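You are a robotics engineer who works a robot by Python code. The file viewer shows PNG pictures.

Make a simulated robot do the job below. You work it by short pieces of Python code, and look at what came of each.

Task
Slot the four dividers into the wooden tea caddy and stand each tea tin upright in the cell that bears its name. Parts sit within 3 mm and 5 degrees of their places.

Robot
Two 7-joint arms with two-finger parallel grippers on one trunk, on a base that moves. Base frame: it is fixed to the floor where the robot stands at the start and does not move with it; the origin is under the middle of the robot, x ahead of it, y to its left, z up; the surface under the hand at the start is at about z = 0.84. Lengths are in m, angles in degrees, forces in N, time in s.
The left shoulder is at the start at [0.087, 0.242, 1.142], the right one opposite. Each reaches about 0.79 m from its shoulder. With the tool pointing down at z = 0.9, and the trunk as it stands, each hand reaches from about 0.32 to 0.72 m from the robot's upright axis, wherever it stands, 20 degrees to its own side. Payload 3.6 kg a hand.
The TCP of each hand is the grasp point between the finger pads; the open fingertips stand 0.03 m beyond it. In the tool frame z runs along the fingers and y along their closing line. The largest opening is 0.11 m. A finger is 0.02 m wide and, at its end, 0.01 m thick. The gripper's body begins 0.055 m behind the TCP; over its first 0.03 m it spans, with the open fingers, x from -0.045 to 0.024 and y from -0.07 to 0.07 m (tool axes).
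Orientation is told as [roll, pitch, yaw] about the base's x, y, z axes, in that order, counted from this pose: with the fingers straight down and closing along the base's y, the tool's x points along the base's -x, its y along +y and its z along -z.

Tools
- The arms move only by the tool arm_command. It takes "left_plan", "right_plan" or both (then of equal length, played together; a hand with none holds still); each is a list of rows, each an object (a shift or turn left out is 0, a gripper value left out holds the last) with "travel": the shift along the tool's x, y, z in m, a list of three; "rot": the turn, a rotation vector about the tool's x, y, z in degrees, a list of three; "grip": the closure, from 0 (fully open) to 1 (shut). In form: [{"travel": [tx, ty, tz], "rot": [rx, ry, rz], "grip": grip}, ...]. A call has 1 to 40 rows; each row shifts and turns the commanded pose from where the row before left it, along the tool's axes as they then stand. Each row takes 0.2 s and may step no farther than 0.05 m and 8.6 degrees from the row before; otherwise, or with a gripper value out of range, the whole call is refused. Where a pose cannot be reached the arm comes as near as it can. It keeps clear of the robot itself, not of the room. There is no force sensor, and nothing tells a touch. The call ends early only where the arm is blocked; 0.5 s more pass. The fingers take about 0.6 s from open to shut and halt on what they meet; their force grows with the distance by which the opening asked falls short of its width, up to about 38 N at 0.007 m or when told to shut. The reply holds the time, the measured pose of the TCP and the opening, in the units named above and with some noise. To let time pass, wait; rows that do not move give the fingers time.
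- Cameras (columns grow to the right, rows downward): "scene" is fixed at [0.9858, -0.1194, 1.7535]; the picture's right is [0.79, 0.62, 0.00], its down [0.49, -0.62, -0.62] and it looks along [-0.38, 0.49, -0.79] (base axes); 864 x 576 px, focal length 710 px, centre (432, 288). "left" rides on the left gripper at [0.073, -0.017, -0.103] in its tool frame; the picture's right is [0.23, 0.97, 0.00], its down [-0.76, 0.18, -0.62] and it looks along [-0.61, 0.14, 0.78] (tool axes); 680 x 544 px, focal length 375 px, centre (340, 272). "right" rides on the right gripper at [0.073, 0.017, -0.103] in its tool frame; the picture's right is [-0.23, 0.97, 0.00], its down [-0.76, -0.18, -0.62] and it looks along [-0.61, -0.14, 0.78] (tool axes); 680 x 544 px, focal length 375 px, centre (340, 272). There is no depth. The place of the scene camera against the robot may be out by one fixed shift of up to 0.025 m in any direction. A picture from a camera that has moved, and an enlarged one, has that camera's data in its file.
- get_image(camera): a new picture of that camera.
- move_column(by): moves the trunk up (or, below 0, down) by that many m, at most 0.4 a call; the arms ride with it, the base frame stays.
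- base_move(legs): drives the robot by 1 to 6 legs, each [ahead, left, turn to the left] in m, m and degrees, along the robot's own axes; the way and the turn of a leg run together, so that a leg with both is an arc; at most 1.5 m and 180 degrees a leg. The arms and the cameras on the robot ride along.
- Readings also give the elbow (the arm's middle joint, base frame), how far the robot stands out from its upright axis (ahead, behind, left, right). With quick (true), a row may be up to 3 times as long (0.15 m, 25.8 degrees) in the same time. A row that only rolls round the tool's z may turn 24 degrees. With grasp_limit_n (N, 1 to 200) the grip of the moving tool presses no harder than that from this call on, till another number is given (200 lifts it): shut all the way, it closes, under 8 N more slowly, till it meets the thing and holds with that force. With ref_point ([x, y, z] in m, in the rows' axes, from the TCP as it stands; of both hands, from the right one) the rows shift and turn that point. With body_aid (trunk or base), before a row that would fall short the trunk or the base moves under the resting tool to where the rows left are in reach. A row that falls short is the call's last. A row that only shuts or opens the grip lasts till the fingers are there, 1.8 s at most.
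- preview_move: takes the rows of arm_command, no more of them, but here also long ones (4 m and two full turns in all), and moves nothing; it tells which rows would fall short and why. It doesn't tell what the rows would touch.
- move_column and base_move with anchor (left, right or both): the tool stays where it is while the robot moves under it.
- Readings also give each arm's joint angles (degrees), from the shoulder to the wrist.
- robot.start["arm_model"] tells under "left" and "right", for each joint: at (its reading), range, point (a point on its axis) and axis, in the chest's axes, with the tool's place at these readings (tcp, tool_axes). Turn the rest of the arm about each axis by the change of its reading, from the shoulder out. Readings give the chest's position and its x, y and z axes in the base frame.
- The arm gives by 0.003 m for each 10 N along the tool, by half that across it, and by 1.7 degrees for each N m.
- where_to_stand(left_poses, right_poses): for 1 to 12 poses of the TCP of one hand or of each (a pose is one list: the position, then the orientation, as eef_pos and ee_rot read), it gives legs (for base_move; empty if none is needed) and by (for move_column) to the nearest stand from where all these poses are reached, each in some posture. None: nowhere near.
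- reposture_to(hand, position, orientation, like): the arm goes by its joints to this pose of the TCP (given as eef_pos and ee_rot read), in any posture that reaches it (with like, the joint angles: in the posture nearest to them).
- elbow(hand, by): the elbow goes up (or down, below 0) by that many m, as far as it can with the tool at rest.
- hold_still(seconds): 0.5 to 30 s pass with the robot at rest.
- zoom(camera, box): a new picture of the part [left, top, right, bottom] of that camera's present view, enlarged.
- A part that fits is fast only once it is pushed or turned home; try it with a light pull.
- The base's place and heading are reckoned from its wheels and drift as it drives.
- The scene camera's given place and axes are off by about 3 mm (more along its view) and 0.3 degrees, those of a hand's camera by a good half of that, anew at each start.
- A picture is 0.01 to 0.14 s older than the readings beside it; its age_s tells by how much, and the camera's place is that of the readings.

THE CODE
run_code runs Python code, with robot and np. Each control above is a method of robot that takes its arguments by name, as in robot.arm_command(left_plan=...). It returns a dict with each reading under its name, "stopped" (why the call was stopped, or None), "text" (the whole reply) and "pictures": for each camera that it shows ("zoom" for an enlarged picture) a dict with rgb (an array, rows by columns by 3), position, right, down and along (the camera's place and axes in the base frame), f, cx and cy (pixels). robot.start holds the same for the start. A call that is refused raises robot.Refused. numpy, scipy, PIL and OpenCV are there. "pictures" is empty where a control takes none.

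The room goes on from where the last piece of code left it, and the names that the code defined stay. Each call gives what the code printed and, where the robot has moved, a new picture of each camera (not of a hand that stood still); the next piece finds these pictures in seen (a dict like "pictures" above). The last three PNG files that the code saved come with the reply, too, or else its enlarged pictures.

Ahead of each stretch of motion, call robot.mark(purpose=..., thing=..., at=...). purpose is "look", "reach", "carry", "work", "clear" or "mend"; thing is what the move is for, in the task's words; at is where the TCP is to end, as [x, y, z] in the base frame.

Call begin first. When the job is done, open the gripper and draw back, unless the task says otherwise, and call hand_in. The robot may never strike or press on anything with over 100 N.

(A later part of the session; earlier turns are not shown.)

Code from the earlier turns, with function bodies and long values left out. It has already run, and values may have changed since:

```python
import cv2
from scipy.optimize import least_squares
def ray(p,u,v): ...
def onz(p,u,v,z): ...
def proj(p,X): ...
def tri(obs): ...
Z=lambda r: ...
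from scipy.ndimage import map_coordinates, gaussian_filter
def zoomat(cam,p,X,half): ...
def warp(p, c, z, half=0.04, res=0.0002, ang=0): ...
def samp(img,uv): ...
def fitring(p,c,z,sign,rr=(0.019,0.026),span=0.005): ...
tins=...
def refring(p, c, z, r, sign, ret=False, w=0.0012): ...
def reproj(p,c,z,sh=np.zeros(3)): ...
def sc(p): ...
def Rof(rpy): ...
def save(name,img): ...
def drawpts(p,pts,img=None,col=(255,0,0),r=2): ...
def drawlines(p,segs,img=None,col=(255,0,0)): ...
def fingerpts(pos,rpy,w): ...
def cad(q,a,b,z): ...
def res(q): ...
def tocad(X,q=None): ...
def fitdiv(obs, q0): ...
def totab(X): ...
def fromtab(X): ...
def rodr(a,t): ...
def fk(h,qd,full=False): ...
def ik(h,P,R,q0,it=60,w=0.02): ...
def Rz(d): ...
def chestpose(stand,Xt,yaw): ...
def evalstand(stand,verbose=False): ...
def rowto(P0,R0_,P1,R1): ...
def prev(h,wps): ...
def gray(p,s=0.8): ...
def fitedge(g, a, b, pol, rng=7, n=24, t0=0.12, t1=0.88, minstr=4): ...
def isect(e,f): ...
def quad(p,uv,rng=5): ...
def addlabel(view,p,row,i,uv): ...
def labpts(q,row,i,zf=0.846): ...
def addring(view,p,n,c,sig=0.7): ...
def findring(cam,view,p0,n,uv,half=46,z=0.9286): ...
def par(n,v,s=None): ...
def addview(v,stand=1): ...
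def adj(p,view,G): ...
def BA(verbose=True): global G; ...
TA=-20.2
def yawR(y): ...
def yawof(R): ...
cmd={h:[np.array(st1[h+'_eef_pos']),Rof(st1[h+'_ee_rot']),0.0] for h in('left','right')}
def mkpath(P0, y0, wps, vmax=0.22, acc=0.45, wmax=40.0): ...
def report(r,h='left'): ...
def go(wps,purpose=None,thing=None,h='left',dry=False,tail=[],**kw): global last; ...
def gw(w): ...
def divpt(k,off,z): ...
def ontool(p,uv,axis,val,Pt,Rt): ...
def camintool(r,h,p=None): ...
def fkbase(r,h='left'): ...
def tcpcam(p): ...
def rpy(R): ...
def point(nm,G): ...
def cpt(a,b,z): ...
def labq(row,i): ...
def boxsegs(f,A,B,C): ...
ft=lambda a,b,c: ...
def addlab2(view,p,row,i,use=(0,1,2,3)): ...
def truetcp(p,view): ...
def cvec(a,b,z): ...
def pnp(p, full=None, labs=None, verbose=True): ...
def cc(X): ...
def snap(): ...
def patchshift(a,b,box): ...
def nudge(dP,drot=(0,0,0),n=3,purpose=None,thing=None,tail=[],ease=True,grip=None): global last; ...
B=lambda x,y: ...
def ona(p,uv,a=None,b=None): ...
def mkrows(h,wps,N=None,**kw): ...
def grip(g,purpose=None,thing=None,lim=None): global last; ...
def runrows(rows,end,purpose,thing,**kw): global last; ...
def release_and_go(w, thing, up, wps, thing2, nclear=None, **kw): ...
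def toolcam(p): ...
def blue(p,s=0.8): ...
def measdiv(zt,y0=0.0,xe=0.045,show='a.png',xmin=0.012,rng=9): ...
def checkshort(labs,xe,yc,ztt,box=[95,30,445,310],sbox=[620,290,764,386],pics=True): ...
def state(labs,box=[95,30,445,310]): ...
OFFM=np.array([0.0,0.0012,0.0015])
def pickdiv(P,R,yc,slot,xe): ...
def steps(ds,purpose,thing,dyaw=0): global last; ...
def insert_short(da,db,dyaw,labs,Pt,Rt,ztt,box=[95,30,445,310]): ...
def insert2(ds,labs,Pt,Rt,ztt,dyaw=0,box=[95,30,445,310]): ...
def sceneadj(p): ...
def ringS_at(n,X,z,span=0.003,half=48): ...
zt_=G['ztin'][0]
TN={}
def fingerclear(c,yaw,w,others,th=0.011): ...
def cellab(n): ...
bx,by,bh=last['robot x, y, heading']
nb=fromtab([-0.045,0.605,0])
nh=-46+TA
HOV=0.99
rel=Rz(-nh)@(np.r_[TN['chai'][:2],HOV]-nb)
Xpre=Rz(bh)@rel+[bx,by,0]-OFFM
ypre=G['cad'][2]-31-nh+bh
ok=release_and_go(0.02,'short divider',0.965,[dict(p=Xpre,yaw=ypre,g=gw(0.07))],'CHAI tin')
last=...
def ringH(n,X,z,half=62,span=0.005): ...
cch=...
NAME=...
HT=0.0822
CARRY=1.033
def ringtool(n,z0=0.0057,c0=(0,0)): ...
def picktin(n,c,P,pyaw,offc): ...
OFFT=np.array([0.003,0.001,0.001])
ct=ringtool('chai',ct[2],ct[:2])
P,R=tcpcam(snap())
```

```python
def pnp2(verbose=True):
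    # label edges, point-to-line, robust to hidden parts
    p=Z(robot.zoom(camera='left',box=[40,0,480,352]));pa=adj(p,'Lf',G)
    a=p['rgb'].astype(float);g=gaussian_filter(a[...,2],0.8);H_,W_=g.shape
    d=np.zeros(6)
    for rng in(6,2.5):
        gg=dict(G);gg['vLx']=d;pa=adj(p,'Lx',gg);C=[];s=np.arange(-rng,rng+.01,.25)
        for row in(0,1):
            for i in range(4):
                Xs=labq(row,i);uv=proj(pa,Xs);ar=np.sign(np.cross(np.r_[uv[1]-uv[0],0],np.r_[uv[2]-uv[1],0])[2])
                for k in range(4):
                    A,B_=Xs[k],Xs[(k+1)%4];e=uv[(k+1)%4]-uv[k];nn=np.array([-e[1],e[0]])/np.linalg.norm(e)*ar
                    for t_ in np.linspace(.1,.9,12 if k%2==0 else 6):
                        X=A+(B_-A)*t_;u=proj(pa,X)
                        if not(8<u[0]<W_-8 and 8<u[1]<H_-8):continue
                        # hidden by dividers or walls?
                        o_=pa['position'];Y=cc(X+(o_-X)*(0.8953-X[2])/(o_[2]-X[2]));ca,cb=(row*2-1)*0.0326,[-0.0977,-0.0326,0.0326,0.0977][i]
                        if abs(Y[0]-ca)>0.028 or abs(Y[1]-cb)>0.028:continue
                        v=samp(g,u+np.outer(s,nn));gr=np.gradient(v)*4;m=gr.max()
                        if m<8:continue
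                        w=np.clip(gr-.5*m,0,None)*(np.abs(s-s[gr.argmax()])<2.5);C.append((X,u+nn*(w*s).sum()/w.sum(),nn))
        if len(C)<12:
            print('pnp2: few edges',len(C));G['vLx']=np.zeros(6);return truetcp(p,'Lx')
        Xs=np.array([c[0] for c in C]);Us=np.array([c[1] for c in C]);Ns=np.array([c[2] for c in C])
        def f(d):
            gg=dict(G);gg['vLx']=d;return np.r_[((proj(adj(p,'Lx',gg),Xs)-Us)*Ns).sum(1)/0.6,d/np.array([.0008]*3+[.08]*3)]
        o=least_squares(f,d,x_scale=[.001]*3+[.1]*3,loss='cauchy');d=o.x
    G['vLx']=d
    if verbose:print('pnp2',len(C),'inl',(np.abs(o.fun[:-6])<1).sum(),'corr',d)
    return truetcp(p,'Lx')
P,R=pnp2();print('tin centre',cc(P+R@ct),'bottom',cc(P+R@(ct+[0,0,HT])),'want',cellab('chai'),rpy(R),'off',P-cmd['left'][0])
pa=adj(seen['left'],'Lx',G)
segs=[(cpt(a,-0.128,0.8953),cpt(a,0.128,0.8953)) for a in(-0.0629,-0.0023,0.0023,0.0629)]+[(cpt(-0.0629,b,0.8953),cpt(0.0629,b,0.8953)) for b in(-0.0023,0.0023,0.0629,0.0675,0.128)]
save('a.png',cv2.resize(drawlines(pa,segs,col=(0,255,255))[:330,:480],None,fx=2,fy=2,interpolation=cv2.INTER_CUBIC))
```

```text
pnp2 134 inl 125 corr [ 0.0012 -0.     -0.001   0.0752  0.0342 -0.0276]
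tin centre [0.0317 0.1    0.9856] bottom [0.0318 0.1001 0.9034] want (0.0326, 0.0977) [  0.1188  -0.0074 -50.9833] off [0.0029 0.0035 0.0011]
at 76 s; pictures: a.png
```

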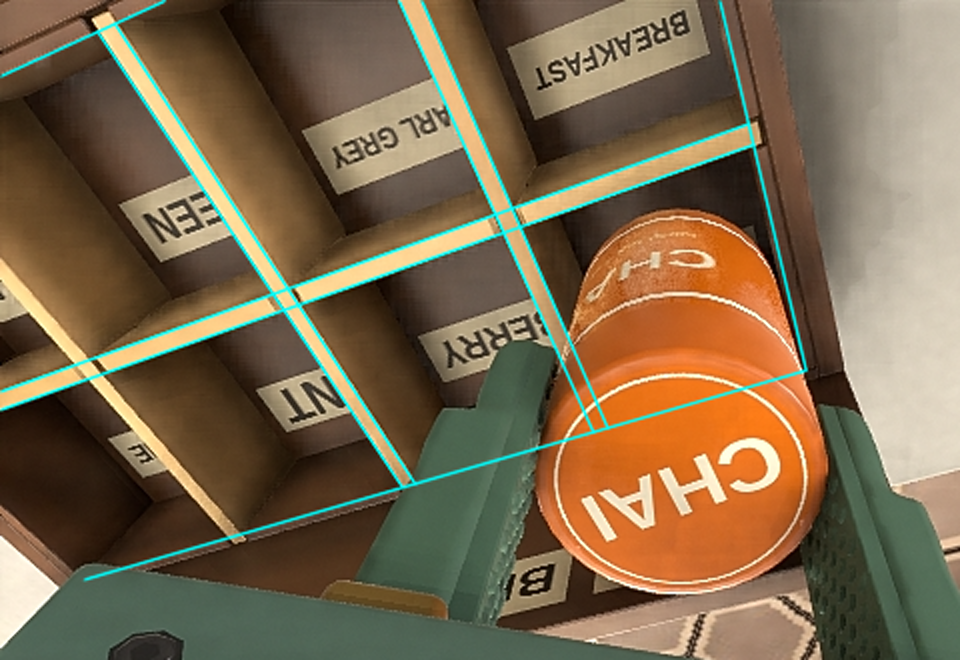

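```python
ZF=G['cdim'][9];ZTOP=ZF+HT
def lowertin(n,ct,P,R):
    bot=cc(P+R@(ct+[0,0,HT]));a,b=cellab(n);d=cvec(a-bot[0],b-bot[1],0);Q=cmd['left'][0];h=bot[2]-ZF+0.0003
    go([dict(p=Q+d-[0,0,0.008],r=0.004,v=0.06),dict(p=Q+d-[0,0,h-0.006],v=0.09,r=0.002),dict(p=Q+d-[0,0,h],v=0.025)],'carry',NAME[n]+' tin')
    c2=ringtool(n,ct[2],ct[:2]);P,R=pnp2();e=cc(P+R@c2)-[a,b,ZTOP];print('hand: top err mm',e*1000,'off',P-cmd['left'][0])
    return e
e=lowertin('chai',ct,P,R)
c,r_,e_,k,p=ringS_at('chai',cpt(*cellab('chai'),0),ZTOP);print('scene',(cc(c)[:2]-cellab('chai'))*1000,r_,e_,k)
```

```text
left t 76.9 stopped None pos [0.9795 0.5446 0.9384] err mm [-0.5  1.9  2.9] rot [0.3, -0.1, -51.1] err [ 0.11 -0.3   0.03] w 0.0496 q [118.0, 87.0, -112.2, 55.4, 126.2, -104.4, 16.3] chest [0.195, 0.5237, 1.144] base [0.1673, 0.587, -66.6]
in hand [ 0.7828 -0.0089  5.4278] fit 0.01 120
pnp2 86 inl 80 corr [0.0005 0.0006 0.0004 0.01   0.1458 0.0064]
hand: top err mm [-0.0154 -0.973   0.0895] off [0.0027 0.0027 0.0015]
scene [ 0.3159 -1.0716] 0.021467888307837506 0.016239854929803524 66
at 77 s; pictures: scene, left, 247_zoom.png, 248_zoom.png, 249_zoom.png
```

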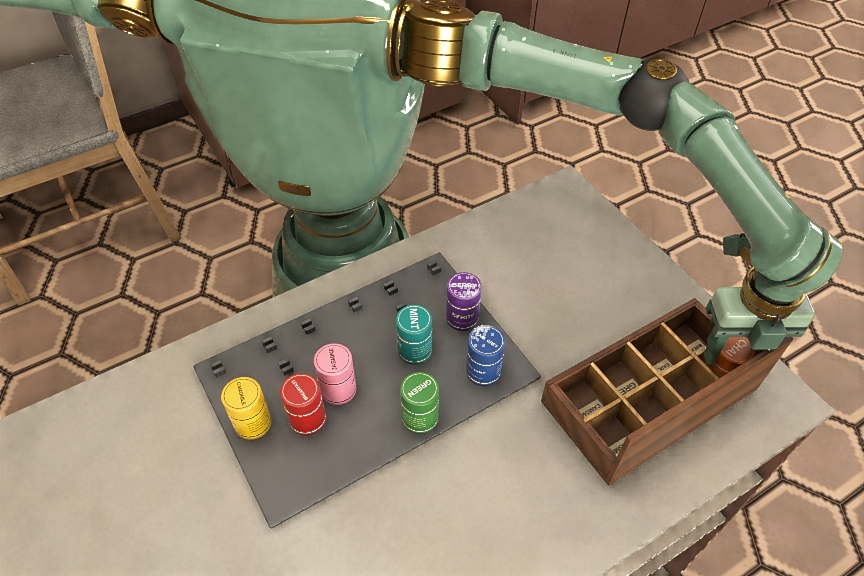

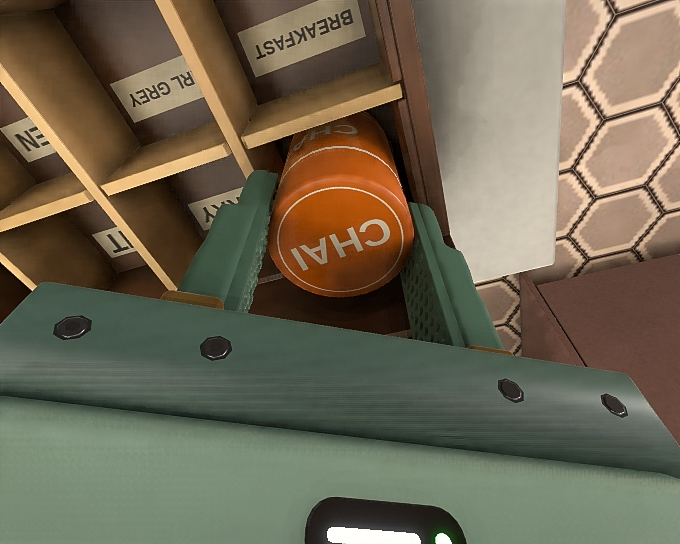

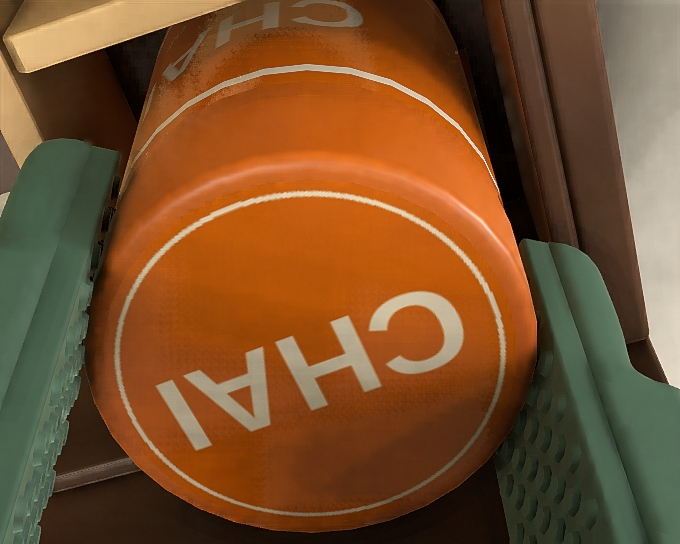

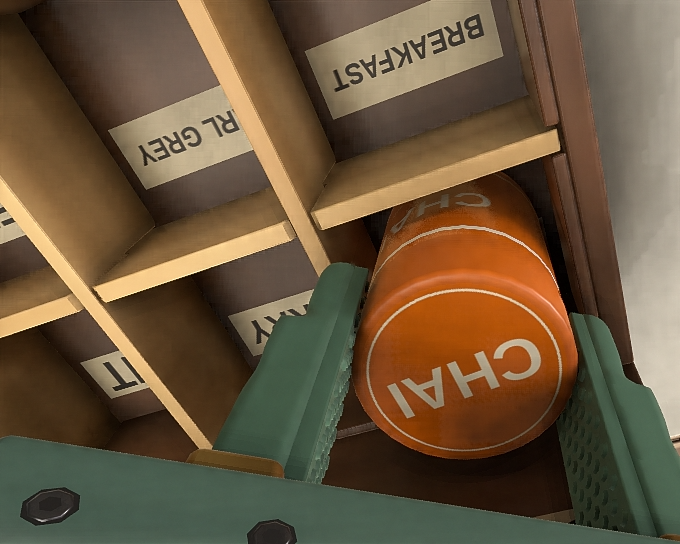

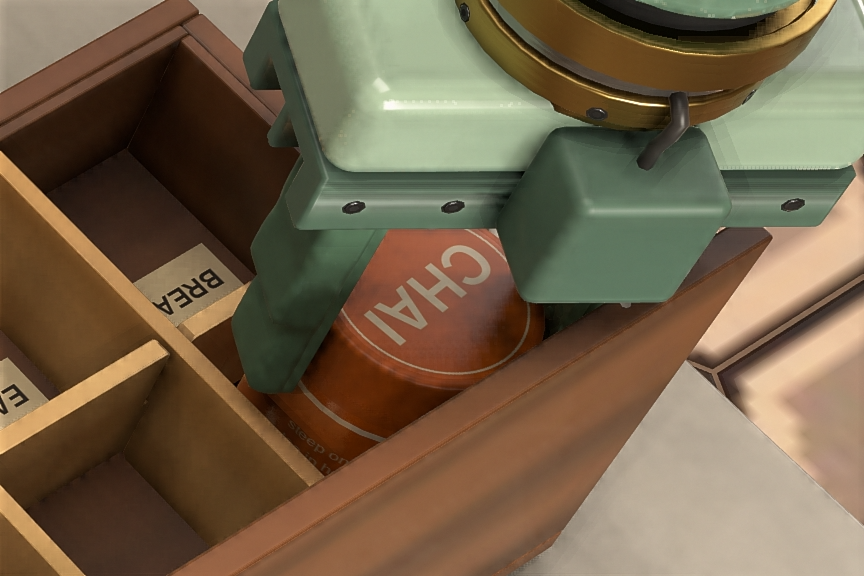

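```python
HOV=0.985;OFFP=np.array([0.0025,0.002,0.001]);OFFT=np.array([0.0028,0.0028,0.0012])
def checktin(n):
    c,r_,e_,k,p=ringS_at(n,TN[n],zt_);print(n,'on mat, moved mm',(c-TN[n])[:2]*1000,round(r_,5),round(e_,3),k);return c,abs(r_-0.02147)<0.0002 and e_<0.08
def tonext(prev,n,yaw):
    c,ok=checktin(n)
    if not ok:print('tin not found where expected');return None
    TN[n]=c
    X=np.r_[c[:2],HOV]-OFFP;Q=cmd['left'][0];u=(X-Q)*[1,1,0];u/=np.linalg.norm(u)
    mid=np.r_[(Q+0.06*u)[:2],HOV]
    if not release_and_go(0.056,NAME[prev]+' tin',HOV,[dict(p=mid,r=0.02),dict(p=X,yaw=G['cad'][2]+yaw,g=gw(0.07))],NAME[n]+' tin'):return None
    c,r_,e,k,p=ringH(n,TN[n],zt_,half=70);P,R=tcpcam(p);P,R=tcpcam(snap())
    print(n,'hand view',(c-TN[n])*1000,round(r_,5),round(e,3),k,'rel',(c-P)*1000,'off',P-cmd['left'][0])
    c_,r_,e_,k,p=ringS_at(prev,cpt(*cellab(prev),0),ZTOP);print(prev,'placed err mm',(cc(c_)[:2]-cellab(prev))*1000,round(r_,5),round(e_,3),k)
    return c,P
res_=tonext('chai','berry',-31)
```

```text
berry on mat, moved mm [-0.0075  0.0002] 0.02147 0.038 120
left t 77.5 stopped None pos [0.9796 0.5452 0.937 ] err mm [-0.4  2.5  1.5] rot [0.2, -0.1, -51.1] err [ 0.05 -0.22  0.03] w 0.0558 q [117.9, 87.0, -112.3, 55.2, 126.3, -104.3, 16.2] chest [0.1953, 0.5236, 1.144] base [0.1673, 0.587, -66.6]
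left t 80.4 stopped None pos [0.6272 0.4061 0.9844] err mm [0.1 3.1 0.4] rot [0.3, -0.3, -51.1] err [-0.05 -0.42  0.03] w 0.0698 q [112.1, 85.4, -94.9, 135.0, 133.2, -115.3, 103.6] chest [0.1941, 0.5236, 1.1476] base [0.1673, 0.587, -66.6]
berry hand view [-0.8789  0.4966  0.    ] 0.02145 0.012 120 rel [ -0.8653   0.1683 -55.6645] off [ 0.0025  0.0023 -0.0001]
chai placed err mm [ 0.6674 -0.9929] 0.02146 0.011 120
at 80 s; pictures: scene, left, 251_zoom.png, 256_zoom.png, 258_zoom.png
```

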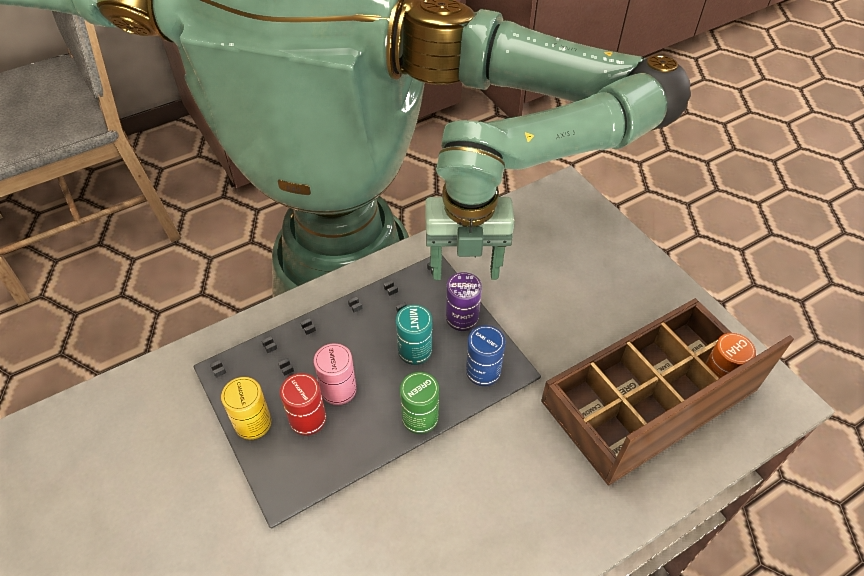

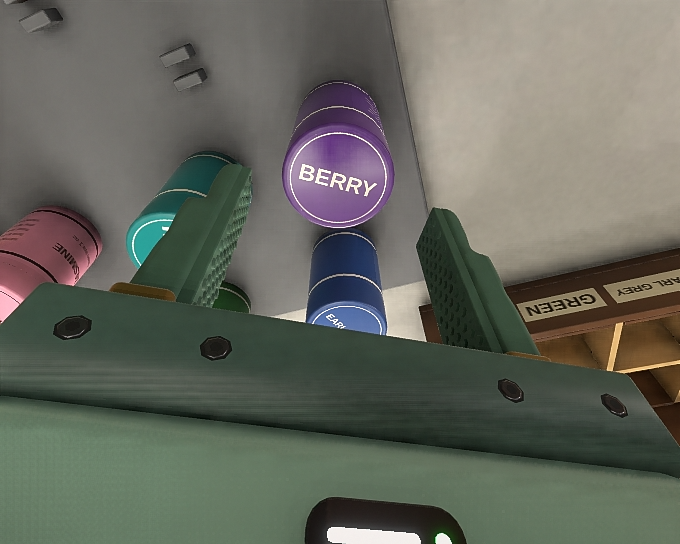

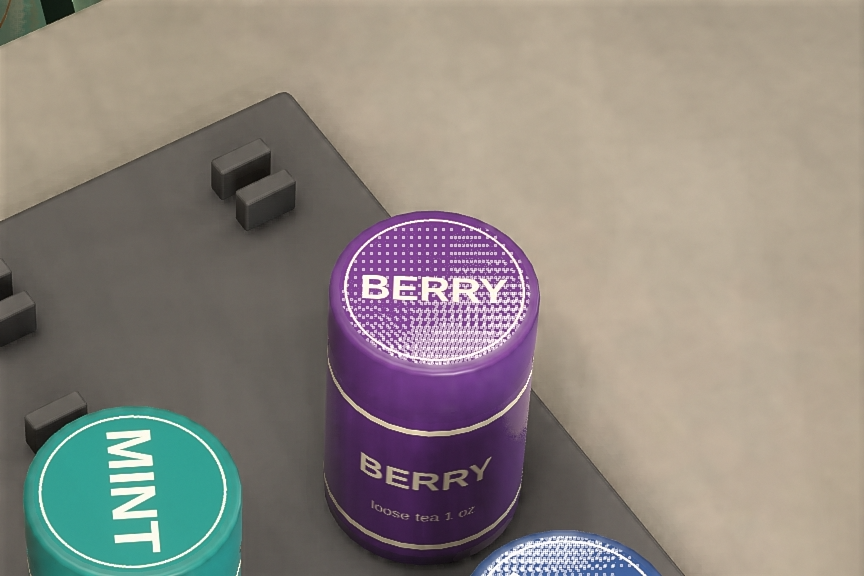

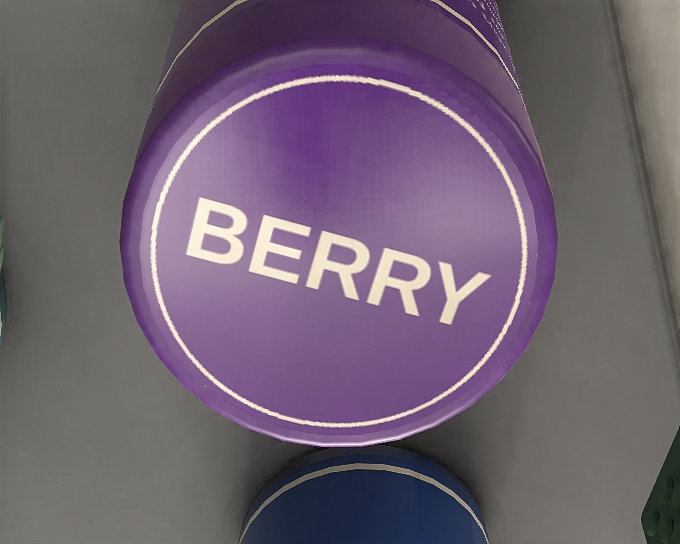

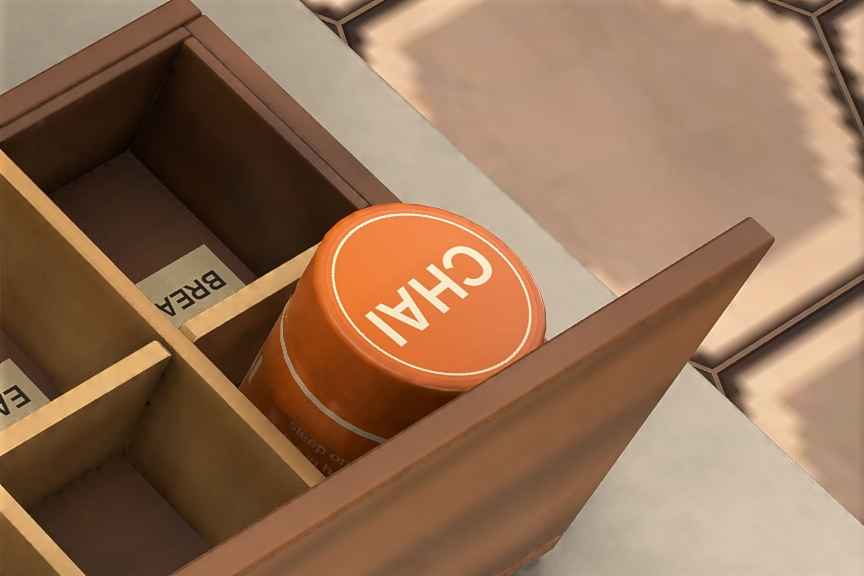

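```python
def dotin(n,c,P,pyaw,bias=(0,0)):
    ct=picktin(n,c,P,G['cad'][2]+pyaw,OFFT)
    if ct is None:return None
    ct=ringtool(n,ct[2],ct[:2]);P,R=pnp2();e=(cc(P+R@(ct+[0,0,HT]))[:2]-cellab(n));print('hover err mm',e*1000,'off',P-cmd['left'][0])
    if np.abs(e).max()>0.005:print('too far off');return None
    e=lowertin(n,ct,P-cvec(bias[0],bias[1],0),R)
    c,r_,e_,k,p=ringS_at(n,cpt(*cellab(n),0),ZTOP);print('scene',(cc(c)[:2]-cellab(n))*1000,round(r_,5),round(e_,3),k)
    return e
e=dotin('berry',*res_,-31)
```

```text
left t 82.8 stopped None pos [0.626  0.405  0.9348] err mm [-0.2  1.8  0.8] rot [0.1, 0.1, -51.1] err [ 0.14 -0.02  0.03] w 0.0498 q [104.4, 85.3, -98.3, 135.2, 120.0, -104.9, 98.5] chest [0.1939, 0.5239, 1.1477] base [0.1673, 0.587, -66.6]
in hand [-0.116  -0.0253  6.1018] fit 0.012 120
left t 86.2 stopped None pos [0.9563 0.4857 0.9916] err mm [-1.   2.6  1.2] rot [0.0, 0.0, -51.1] err [0.   0.   0.03] w 0.0498 q [103.3, 83.2, -86.0, 60.9, 126.8, -118.3, 33.0] chest [0.1932, 0.5252, 1.1513] base [0.1673, 0.587, -66.6]
in hand [-0.1811 -0.0349  6.0858] fit 0.012 120
pnp2 129 inl 119 corr [-0.001  -0.0007 -0.0009  0.0502  0.1793 -0.1765]
hover err mm [-0.7046 -0.1481] off [0.002  0.0029 0.0013]
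left t 87.5 stopped None pos [0.9583 0.4852 0.9383] err mm [0.3 2.2 2.3] rot [0.0, 0.0, -51.1] err [0.   0.   0.03] w 0.0498 q [95.5, 83.0, -88.2, 60.2, 124.2, -105.2, 25.9] chest [0.1931, 0.5253, 1.1513] base [0.1673, 0.587, -66.6]
in hand [-0.2021 -0.0366  6.1034] fit 0.011 120
pnp2 99 inl 88 corr [-0.0001  0.0002 -0.0002 -0.0152  0.0885 -0.077 ]
hand: top err mm [ 1.2904  0.3901 -0.0457] off [0.0034 0.0029 0.0015]
scene [1.8435 0.3475] 0.02141 0.022 56
at 88 s; pictures: scene, left, 269_zoom.png, 270_zoom.png, 271_zoom.png
```

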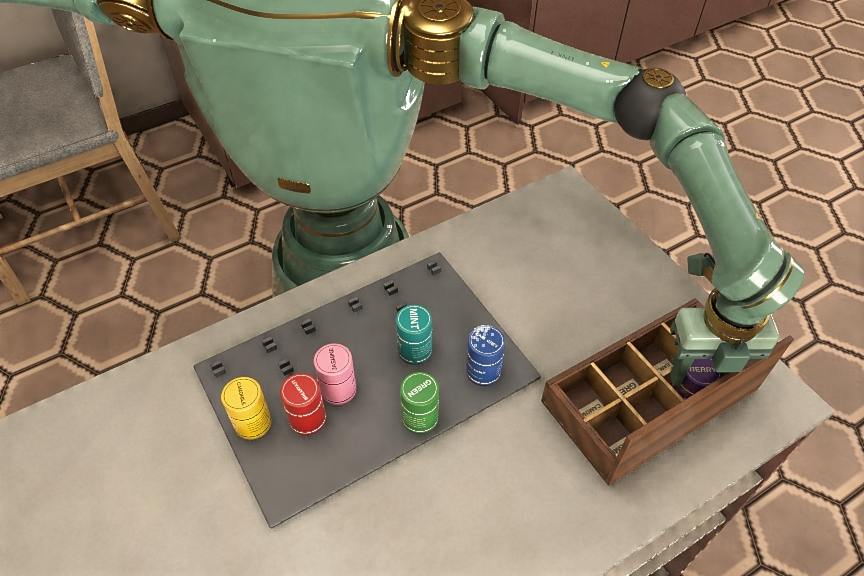

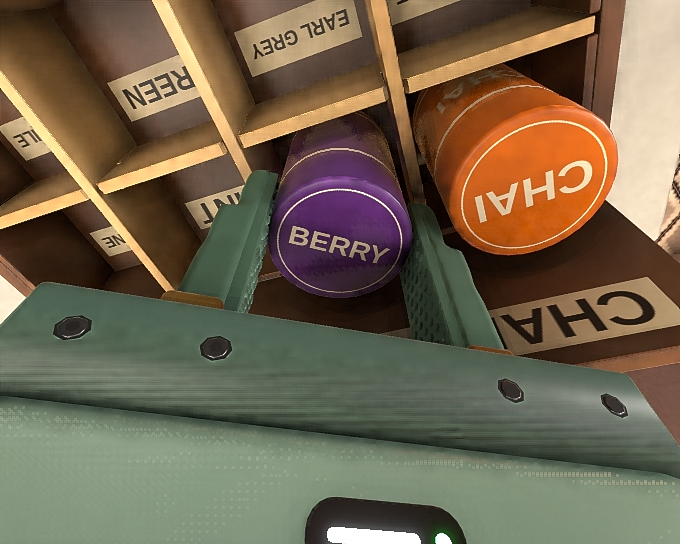

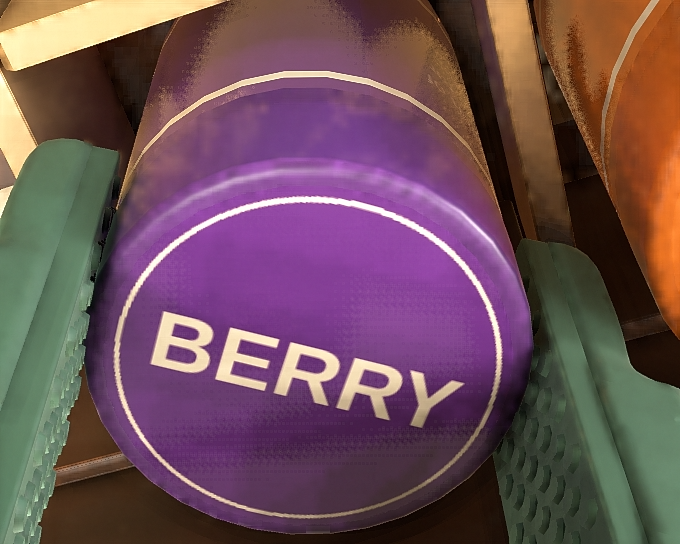

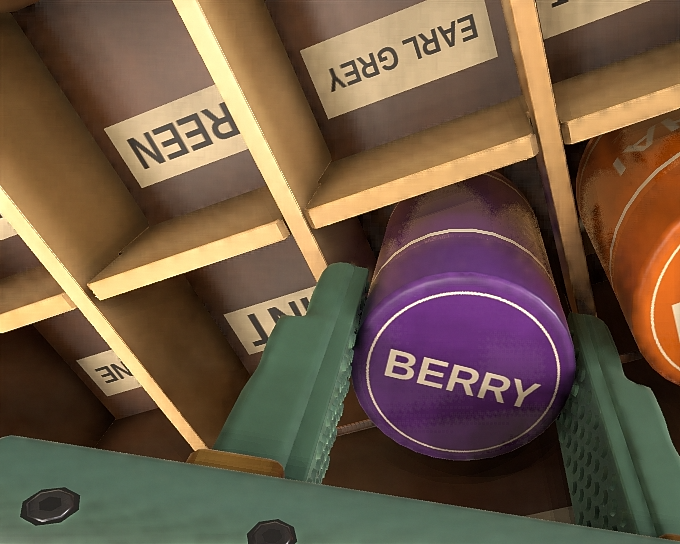

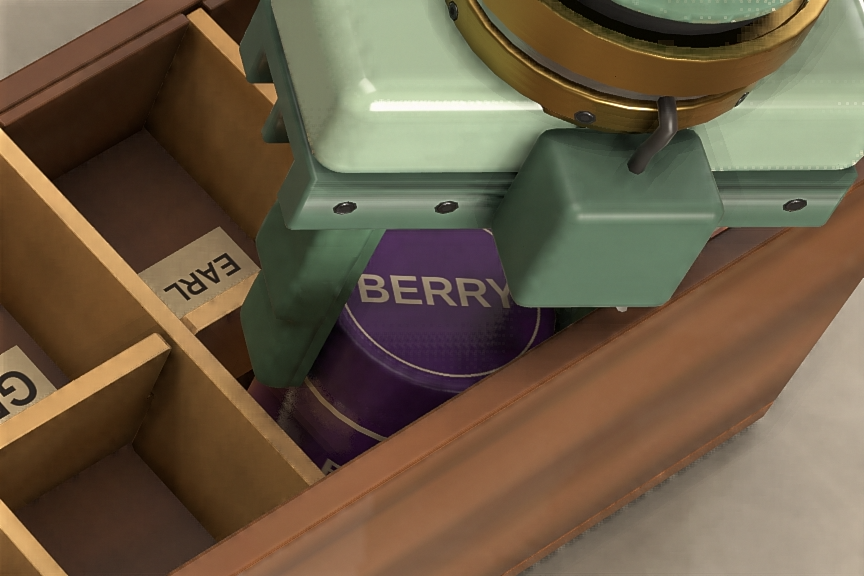

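```python
steps([(-0.0007,-0.0002,0.0004),(-0.0015,-0.0004,0.0)],'carry','BERRY tin')
c2=ringtool('berry',0.006);P,R=pnp2();e=cc(P+R@c2)-[*cellab('berry'),ZTOP];print('hand: top err mm',e*1000)
if np.abs(e[:2]).max()<0.0012:
    res_=tonext('berry','mint',-31)
```

```text
left t 88.2 stopped None pos [0.9566 0.4869 0.9378] err mm [0.1 3.8 1.8] rot [0.1, -0.1, -51.1] err [-0.02 -0.14  0.03] w 0.0498 q [95.4, 83.4, -88.2, 61.2, 124.1, -105.0, 26.3] chest [0.1928, 0.5254, 1.1514] base [0.1673, 0.587, -66.6]
in hand [-0.2051 -0.0322  6.1046] fit 0.011 120
pnp2 98 inl 93 corr [-0.0001  0.0003 -0.0004  0.0231  0.0537 -0.1631]
hand: top err mm [-0.7989 -0.0269  0.011 ]
mint on mat, moved mm [-0.0113  0.0064] 0.02147 0.008 120
left t 88.7 stopped None pos [0.9584 0.486  0.9379] err mm [1.9 2.9 1.9] rot [0.0, 0.0, -51.1] err [0.   0.   0.03] w 0.0557 q [95.4, 83.3, -88.2, 61.0, 124.1, -105.1, 26.2] chest [0.1931, 0.5252, 1.1513] base [0.1673, 0.587, -66.6]
left t 91.7 stopped None pos [0.6101 0.3129 0.9853] err mm [1.9 1.6 1.3] rot [0.1, -0.2, -51.1] err [-0.09 -0.2   0.03] w 0.0693 q [104.5, 66.3, -89.5, 121.3, 130.8, -113.5, 107.9] chest [0.1934, 0.5247, 1.151] base [0.1673, 0.587, -66.6]
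mint hand view [-0.8566  1.2651  0.    ] 0.02142 0.014 120 rel [ -1.3444   0.8694 -55.8525] off [0.003  0.0024 0.0001]
berry placed err mm [-0.0651 -0.0671] 0.02146 0.011 120
at 92 s; pictures: scene, left, 276_zoom.png, 281_zoom.png, 283_zoom.png
```

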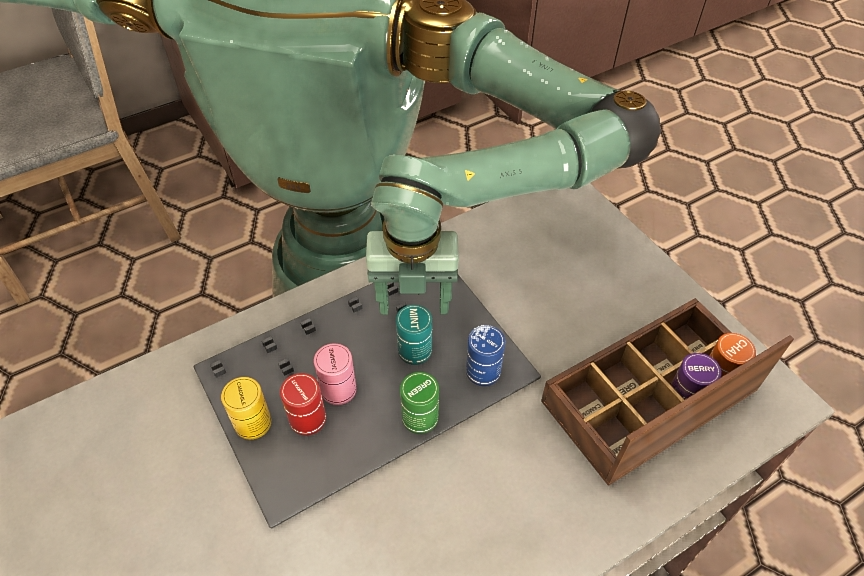

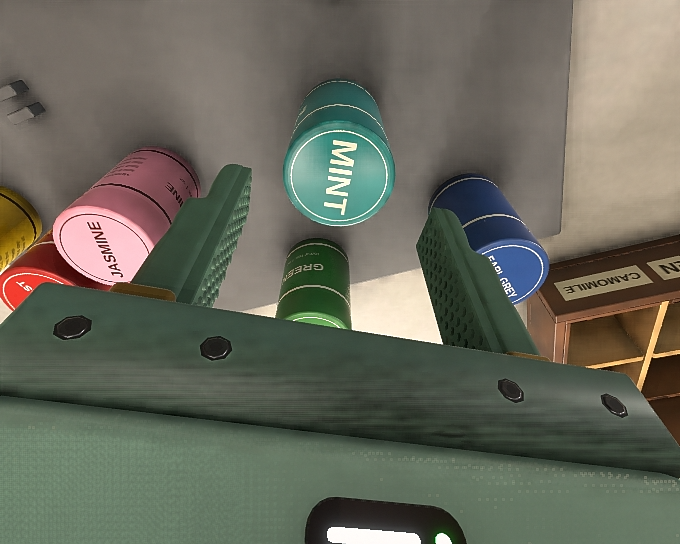

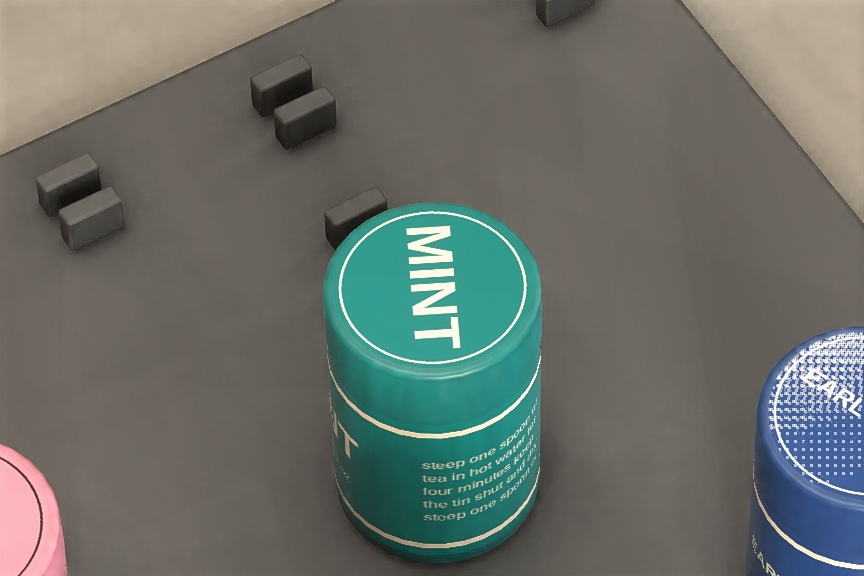

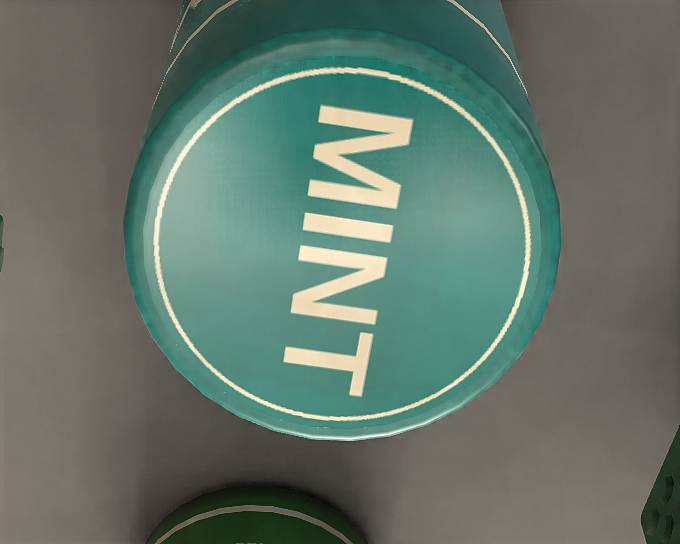

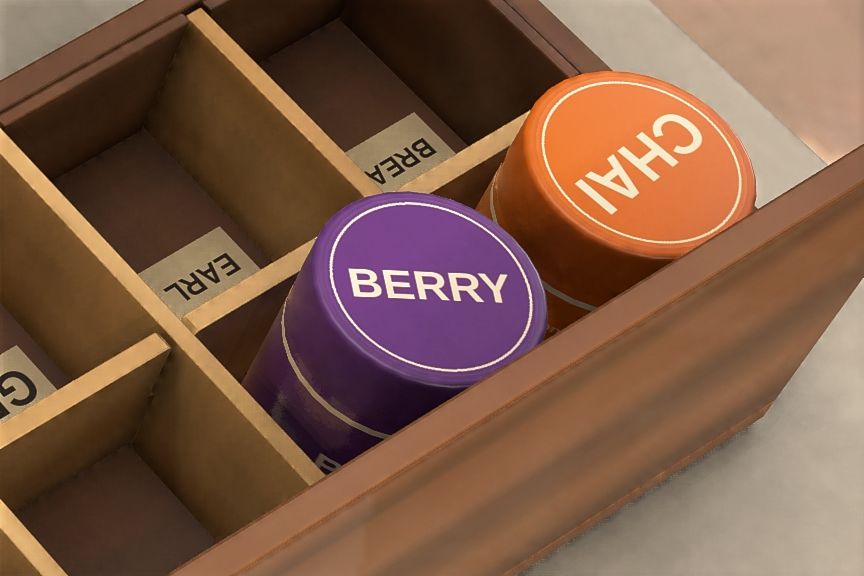

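```python
e=dotin('mint',*res_,-31,bias=(-0.0008,0))
```

```text
left t 94.2 stopped None pos [0.6089 0.3142 0.9359] err mm [2.1 2.  2.1] rot [0.1, 0.1, -51.0] err [ 0.14 -0.01  0.13] w 0.0494 q [97.8, 66.8, -90.0, 122.2, 121.7, -107.2, 105.2] chest [0.1946, 0.5225, 1.1462] base [0.1673, 0.587, -66.6]
in hand [ 0.1684 -0.0247  6.2373] fit 0.013 120
left t 97.5 stopped None pos [0.9361 0.4245 0.9923] err mm [1.  2.9 1.8] rot [0.0, 0.1, -51.0] err [0.08 0.06 0.13] w 0.0494 q [99.2, 77.1, -79.3, 62.6, 127.0, -121.2, 42.2] chest [0.1948, 0.5225, 1.1462] base [0.1673, 0.587, -66.6]
in hand [ 0.1262 -0.0336  6.2153] fit 0.012 120
pnp2 94 inl 84 corr [ 0.0004  0.0004 -0.0006  0.0062  0.2748 -0.0055]
hover err mm [0.8031 0.4604] off [0.0034 0.0027 0.002 ]
left t 98.8 stopped None pos [0.9333 0.4242 0.9374] err mm [-0.1  2.4  2. ] rot [0.0, 0.1, -51.0] err [0.08 0.06 0.13] w 0.0494 q [91.2, 77.9, -80.3, 64.2, 122.9, -108.7, 36.5] chest [0.1946, 0.5226, 1.1463] base [0.1673, 0.587, -66.6]
in hand [ 0.1308 -0.0338  6.2136] fit 0.012 120
pnp2 80 inl 76 corr [-0.0006  0.0006 -0.001   0.0097  0.2491 -0.131 ]
hand: top err mm [-1.6592 -1.2721  0.1441] off [0.0024 0.0021 0.0024]
scene [-0.7034 -1.5528] 0.02101 0.107 67
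at 99 s; pictures: scene, left, 294_zoom.png, 295_zoom.png, 296_zoom.png
```

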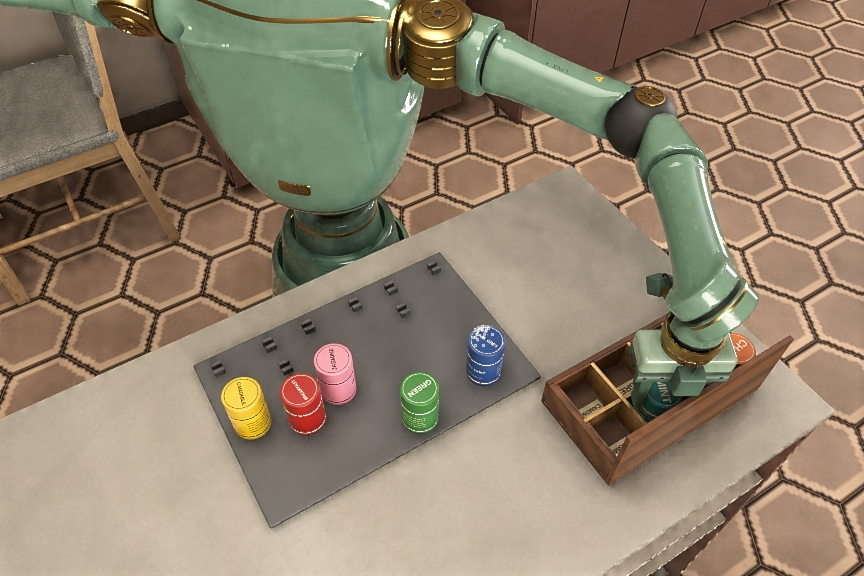

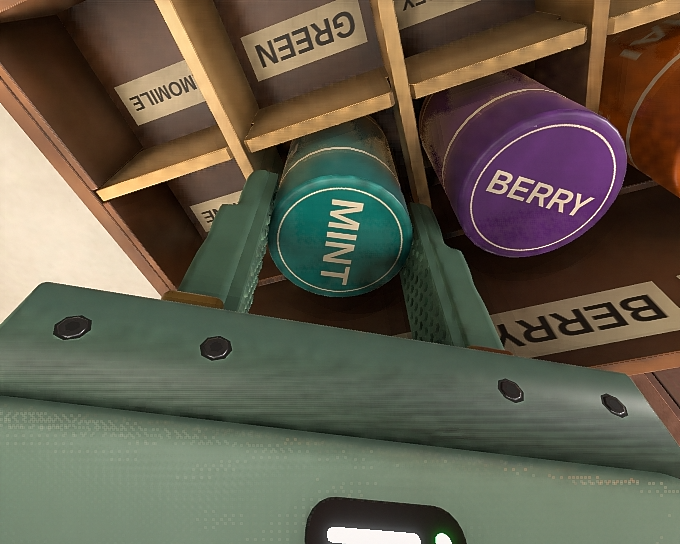

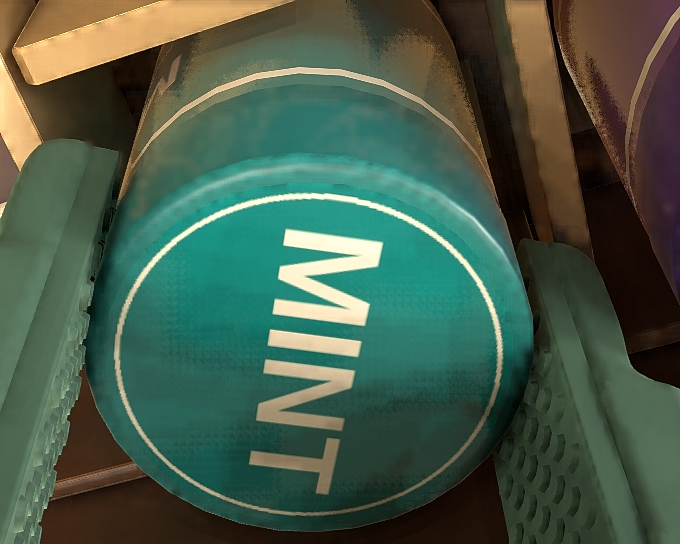

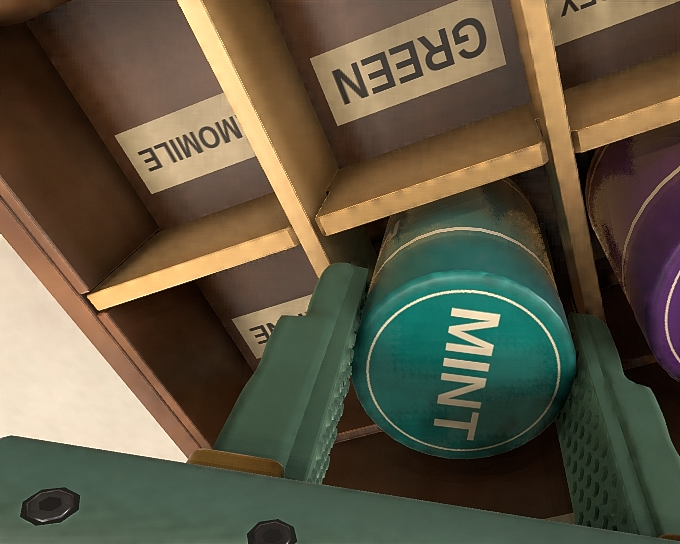

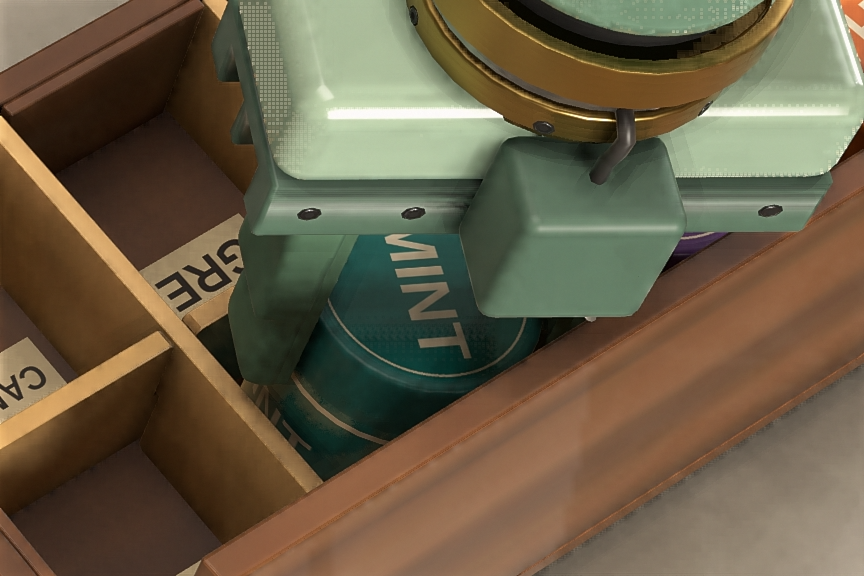

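```python
steps([(0.0005,0.0006,0.0003),(0.0009,0.0011,0.0)],'carry','MINT tin')
c2=ringtool('mint',0.006);P,R=pnp2();e=cc(P+R@c2)-[*cellab('mint'),ZTOP];print('hand: top err mm',e*1000)
def lowertin(n,ct,P,R):
    bot=cc(P+R@(ct+[0,0,HT]));a,b=cellab(n);d=cvec(a-bot[0],b-bot[1],0);Q=cmd['left'][0];h=bot[2]-ZF-0.003
    go([dict(p=Q+d-[0,0,0.008],r=0.004,v=0.06),dict(p=Q+d-[0,0,h],v=0.09)],'carry',NAME[n]+' tin')
    c2=ringtool(n,ct[2],ct[:2]);P,R=pnp2();e=cc(P+R@c2)-[a,b,ZTOP]+[0.0004,0,0];print('above floor: err mm',e*1000)
    k=0.75*(np.abs(e[:2])>0.0004)
    steps([(-e[0]*k[0],-e[1]*k[1],-0.5*e[2]),(-e[0]*k[0],-e[1]*k[1],-e[2]-0.0003)],'carry',NAME[n]+' tin')
    c2=ringtool(n,ct[2],ct[:2]);P,R=pnp2();e=cc(P+R@c2)-[a,b,ZTOP];print('hand: top err mm',e*1000,'off',P-cmd['left'][0])
    return e
if np.abs(e[:2]).max()<0.0013:
    res_=tonext('mint','jasmine',-55)
```

```text
left t 99.5 stopped None pos [0.935  0.4248 0.9378] err mm [0.4 2.3 2.4] rot [0.0, 0.1, -51.0] err [0.08 0.06 0.13] w 0.0494 q [91.2, 77.8, -80.3, 63.6, 122.9, -108.7, 36.1] chest [0.1945, 0.5226, 1.1462] base [0.1673, 0.587, -66.6]
in hand [ 0.1353 -0.0346  6.2088] fit 0.013 120
pnp2 82 inl 75 corr [-0.0003  0.0008  0.0004 -0.0046  0.1686 -0.1403]
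hand: top err mm [-0.3413 -0.1892  0.0056]
jasmine on mat, moved mm [-0.0117  0.0062] 0.02147 0.012 120
left t 100.0 stopped None pos [0.934  0.4252 0.9379] err mm [-0.6  2.7  2.5] rot [0.0, 0.1, -51.0] err [0.08 0.06 0.13] w 0.0555 q [91.1, 77.9, -80.3, 63.9, 122.9, -108.6, 36.2] chest [0.1947, 0.5225, 1.1462] base [0.1673, 0.587, -66.6]
left t 103.0 stopped None pos [0.5649 0.1943 0.9859] err mm [-0.3  1.7  1.9] rot [0.1, 0.2, -74.9] err [ 0.22 -0.04  0.23] w 0.0697 q [103.7, 43.0, -87.7, 99.6, 131.1, -115.2, 86.6] chest [0.1942, 0.5216, 1.145] base [0.1673, 0.587, -66.6]
jasmine hand view [ 0.1884 -0.2259  0.    ] 0.02133 0.012 120 rel [ -0.1449   1.1222 -55.781 ] off [0.0028 0.0007 0.0001]
mint placed err mm [ 0.0285 -0.2085] 0.02146 0.01 120
at 103 s; pictures: scene, left, 301_zoom.png, 306_zoom.png, 308_zoom.png
```

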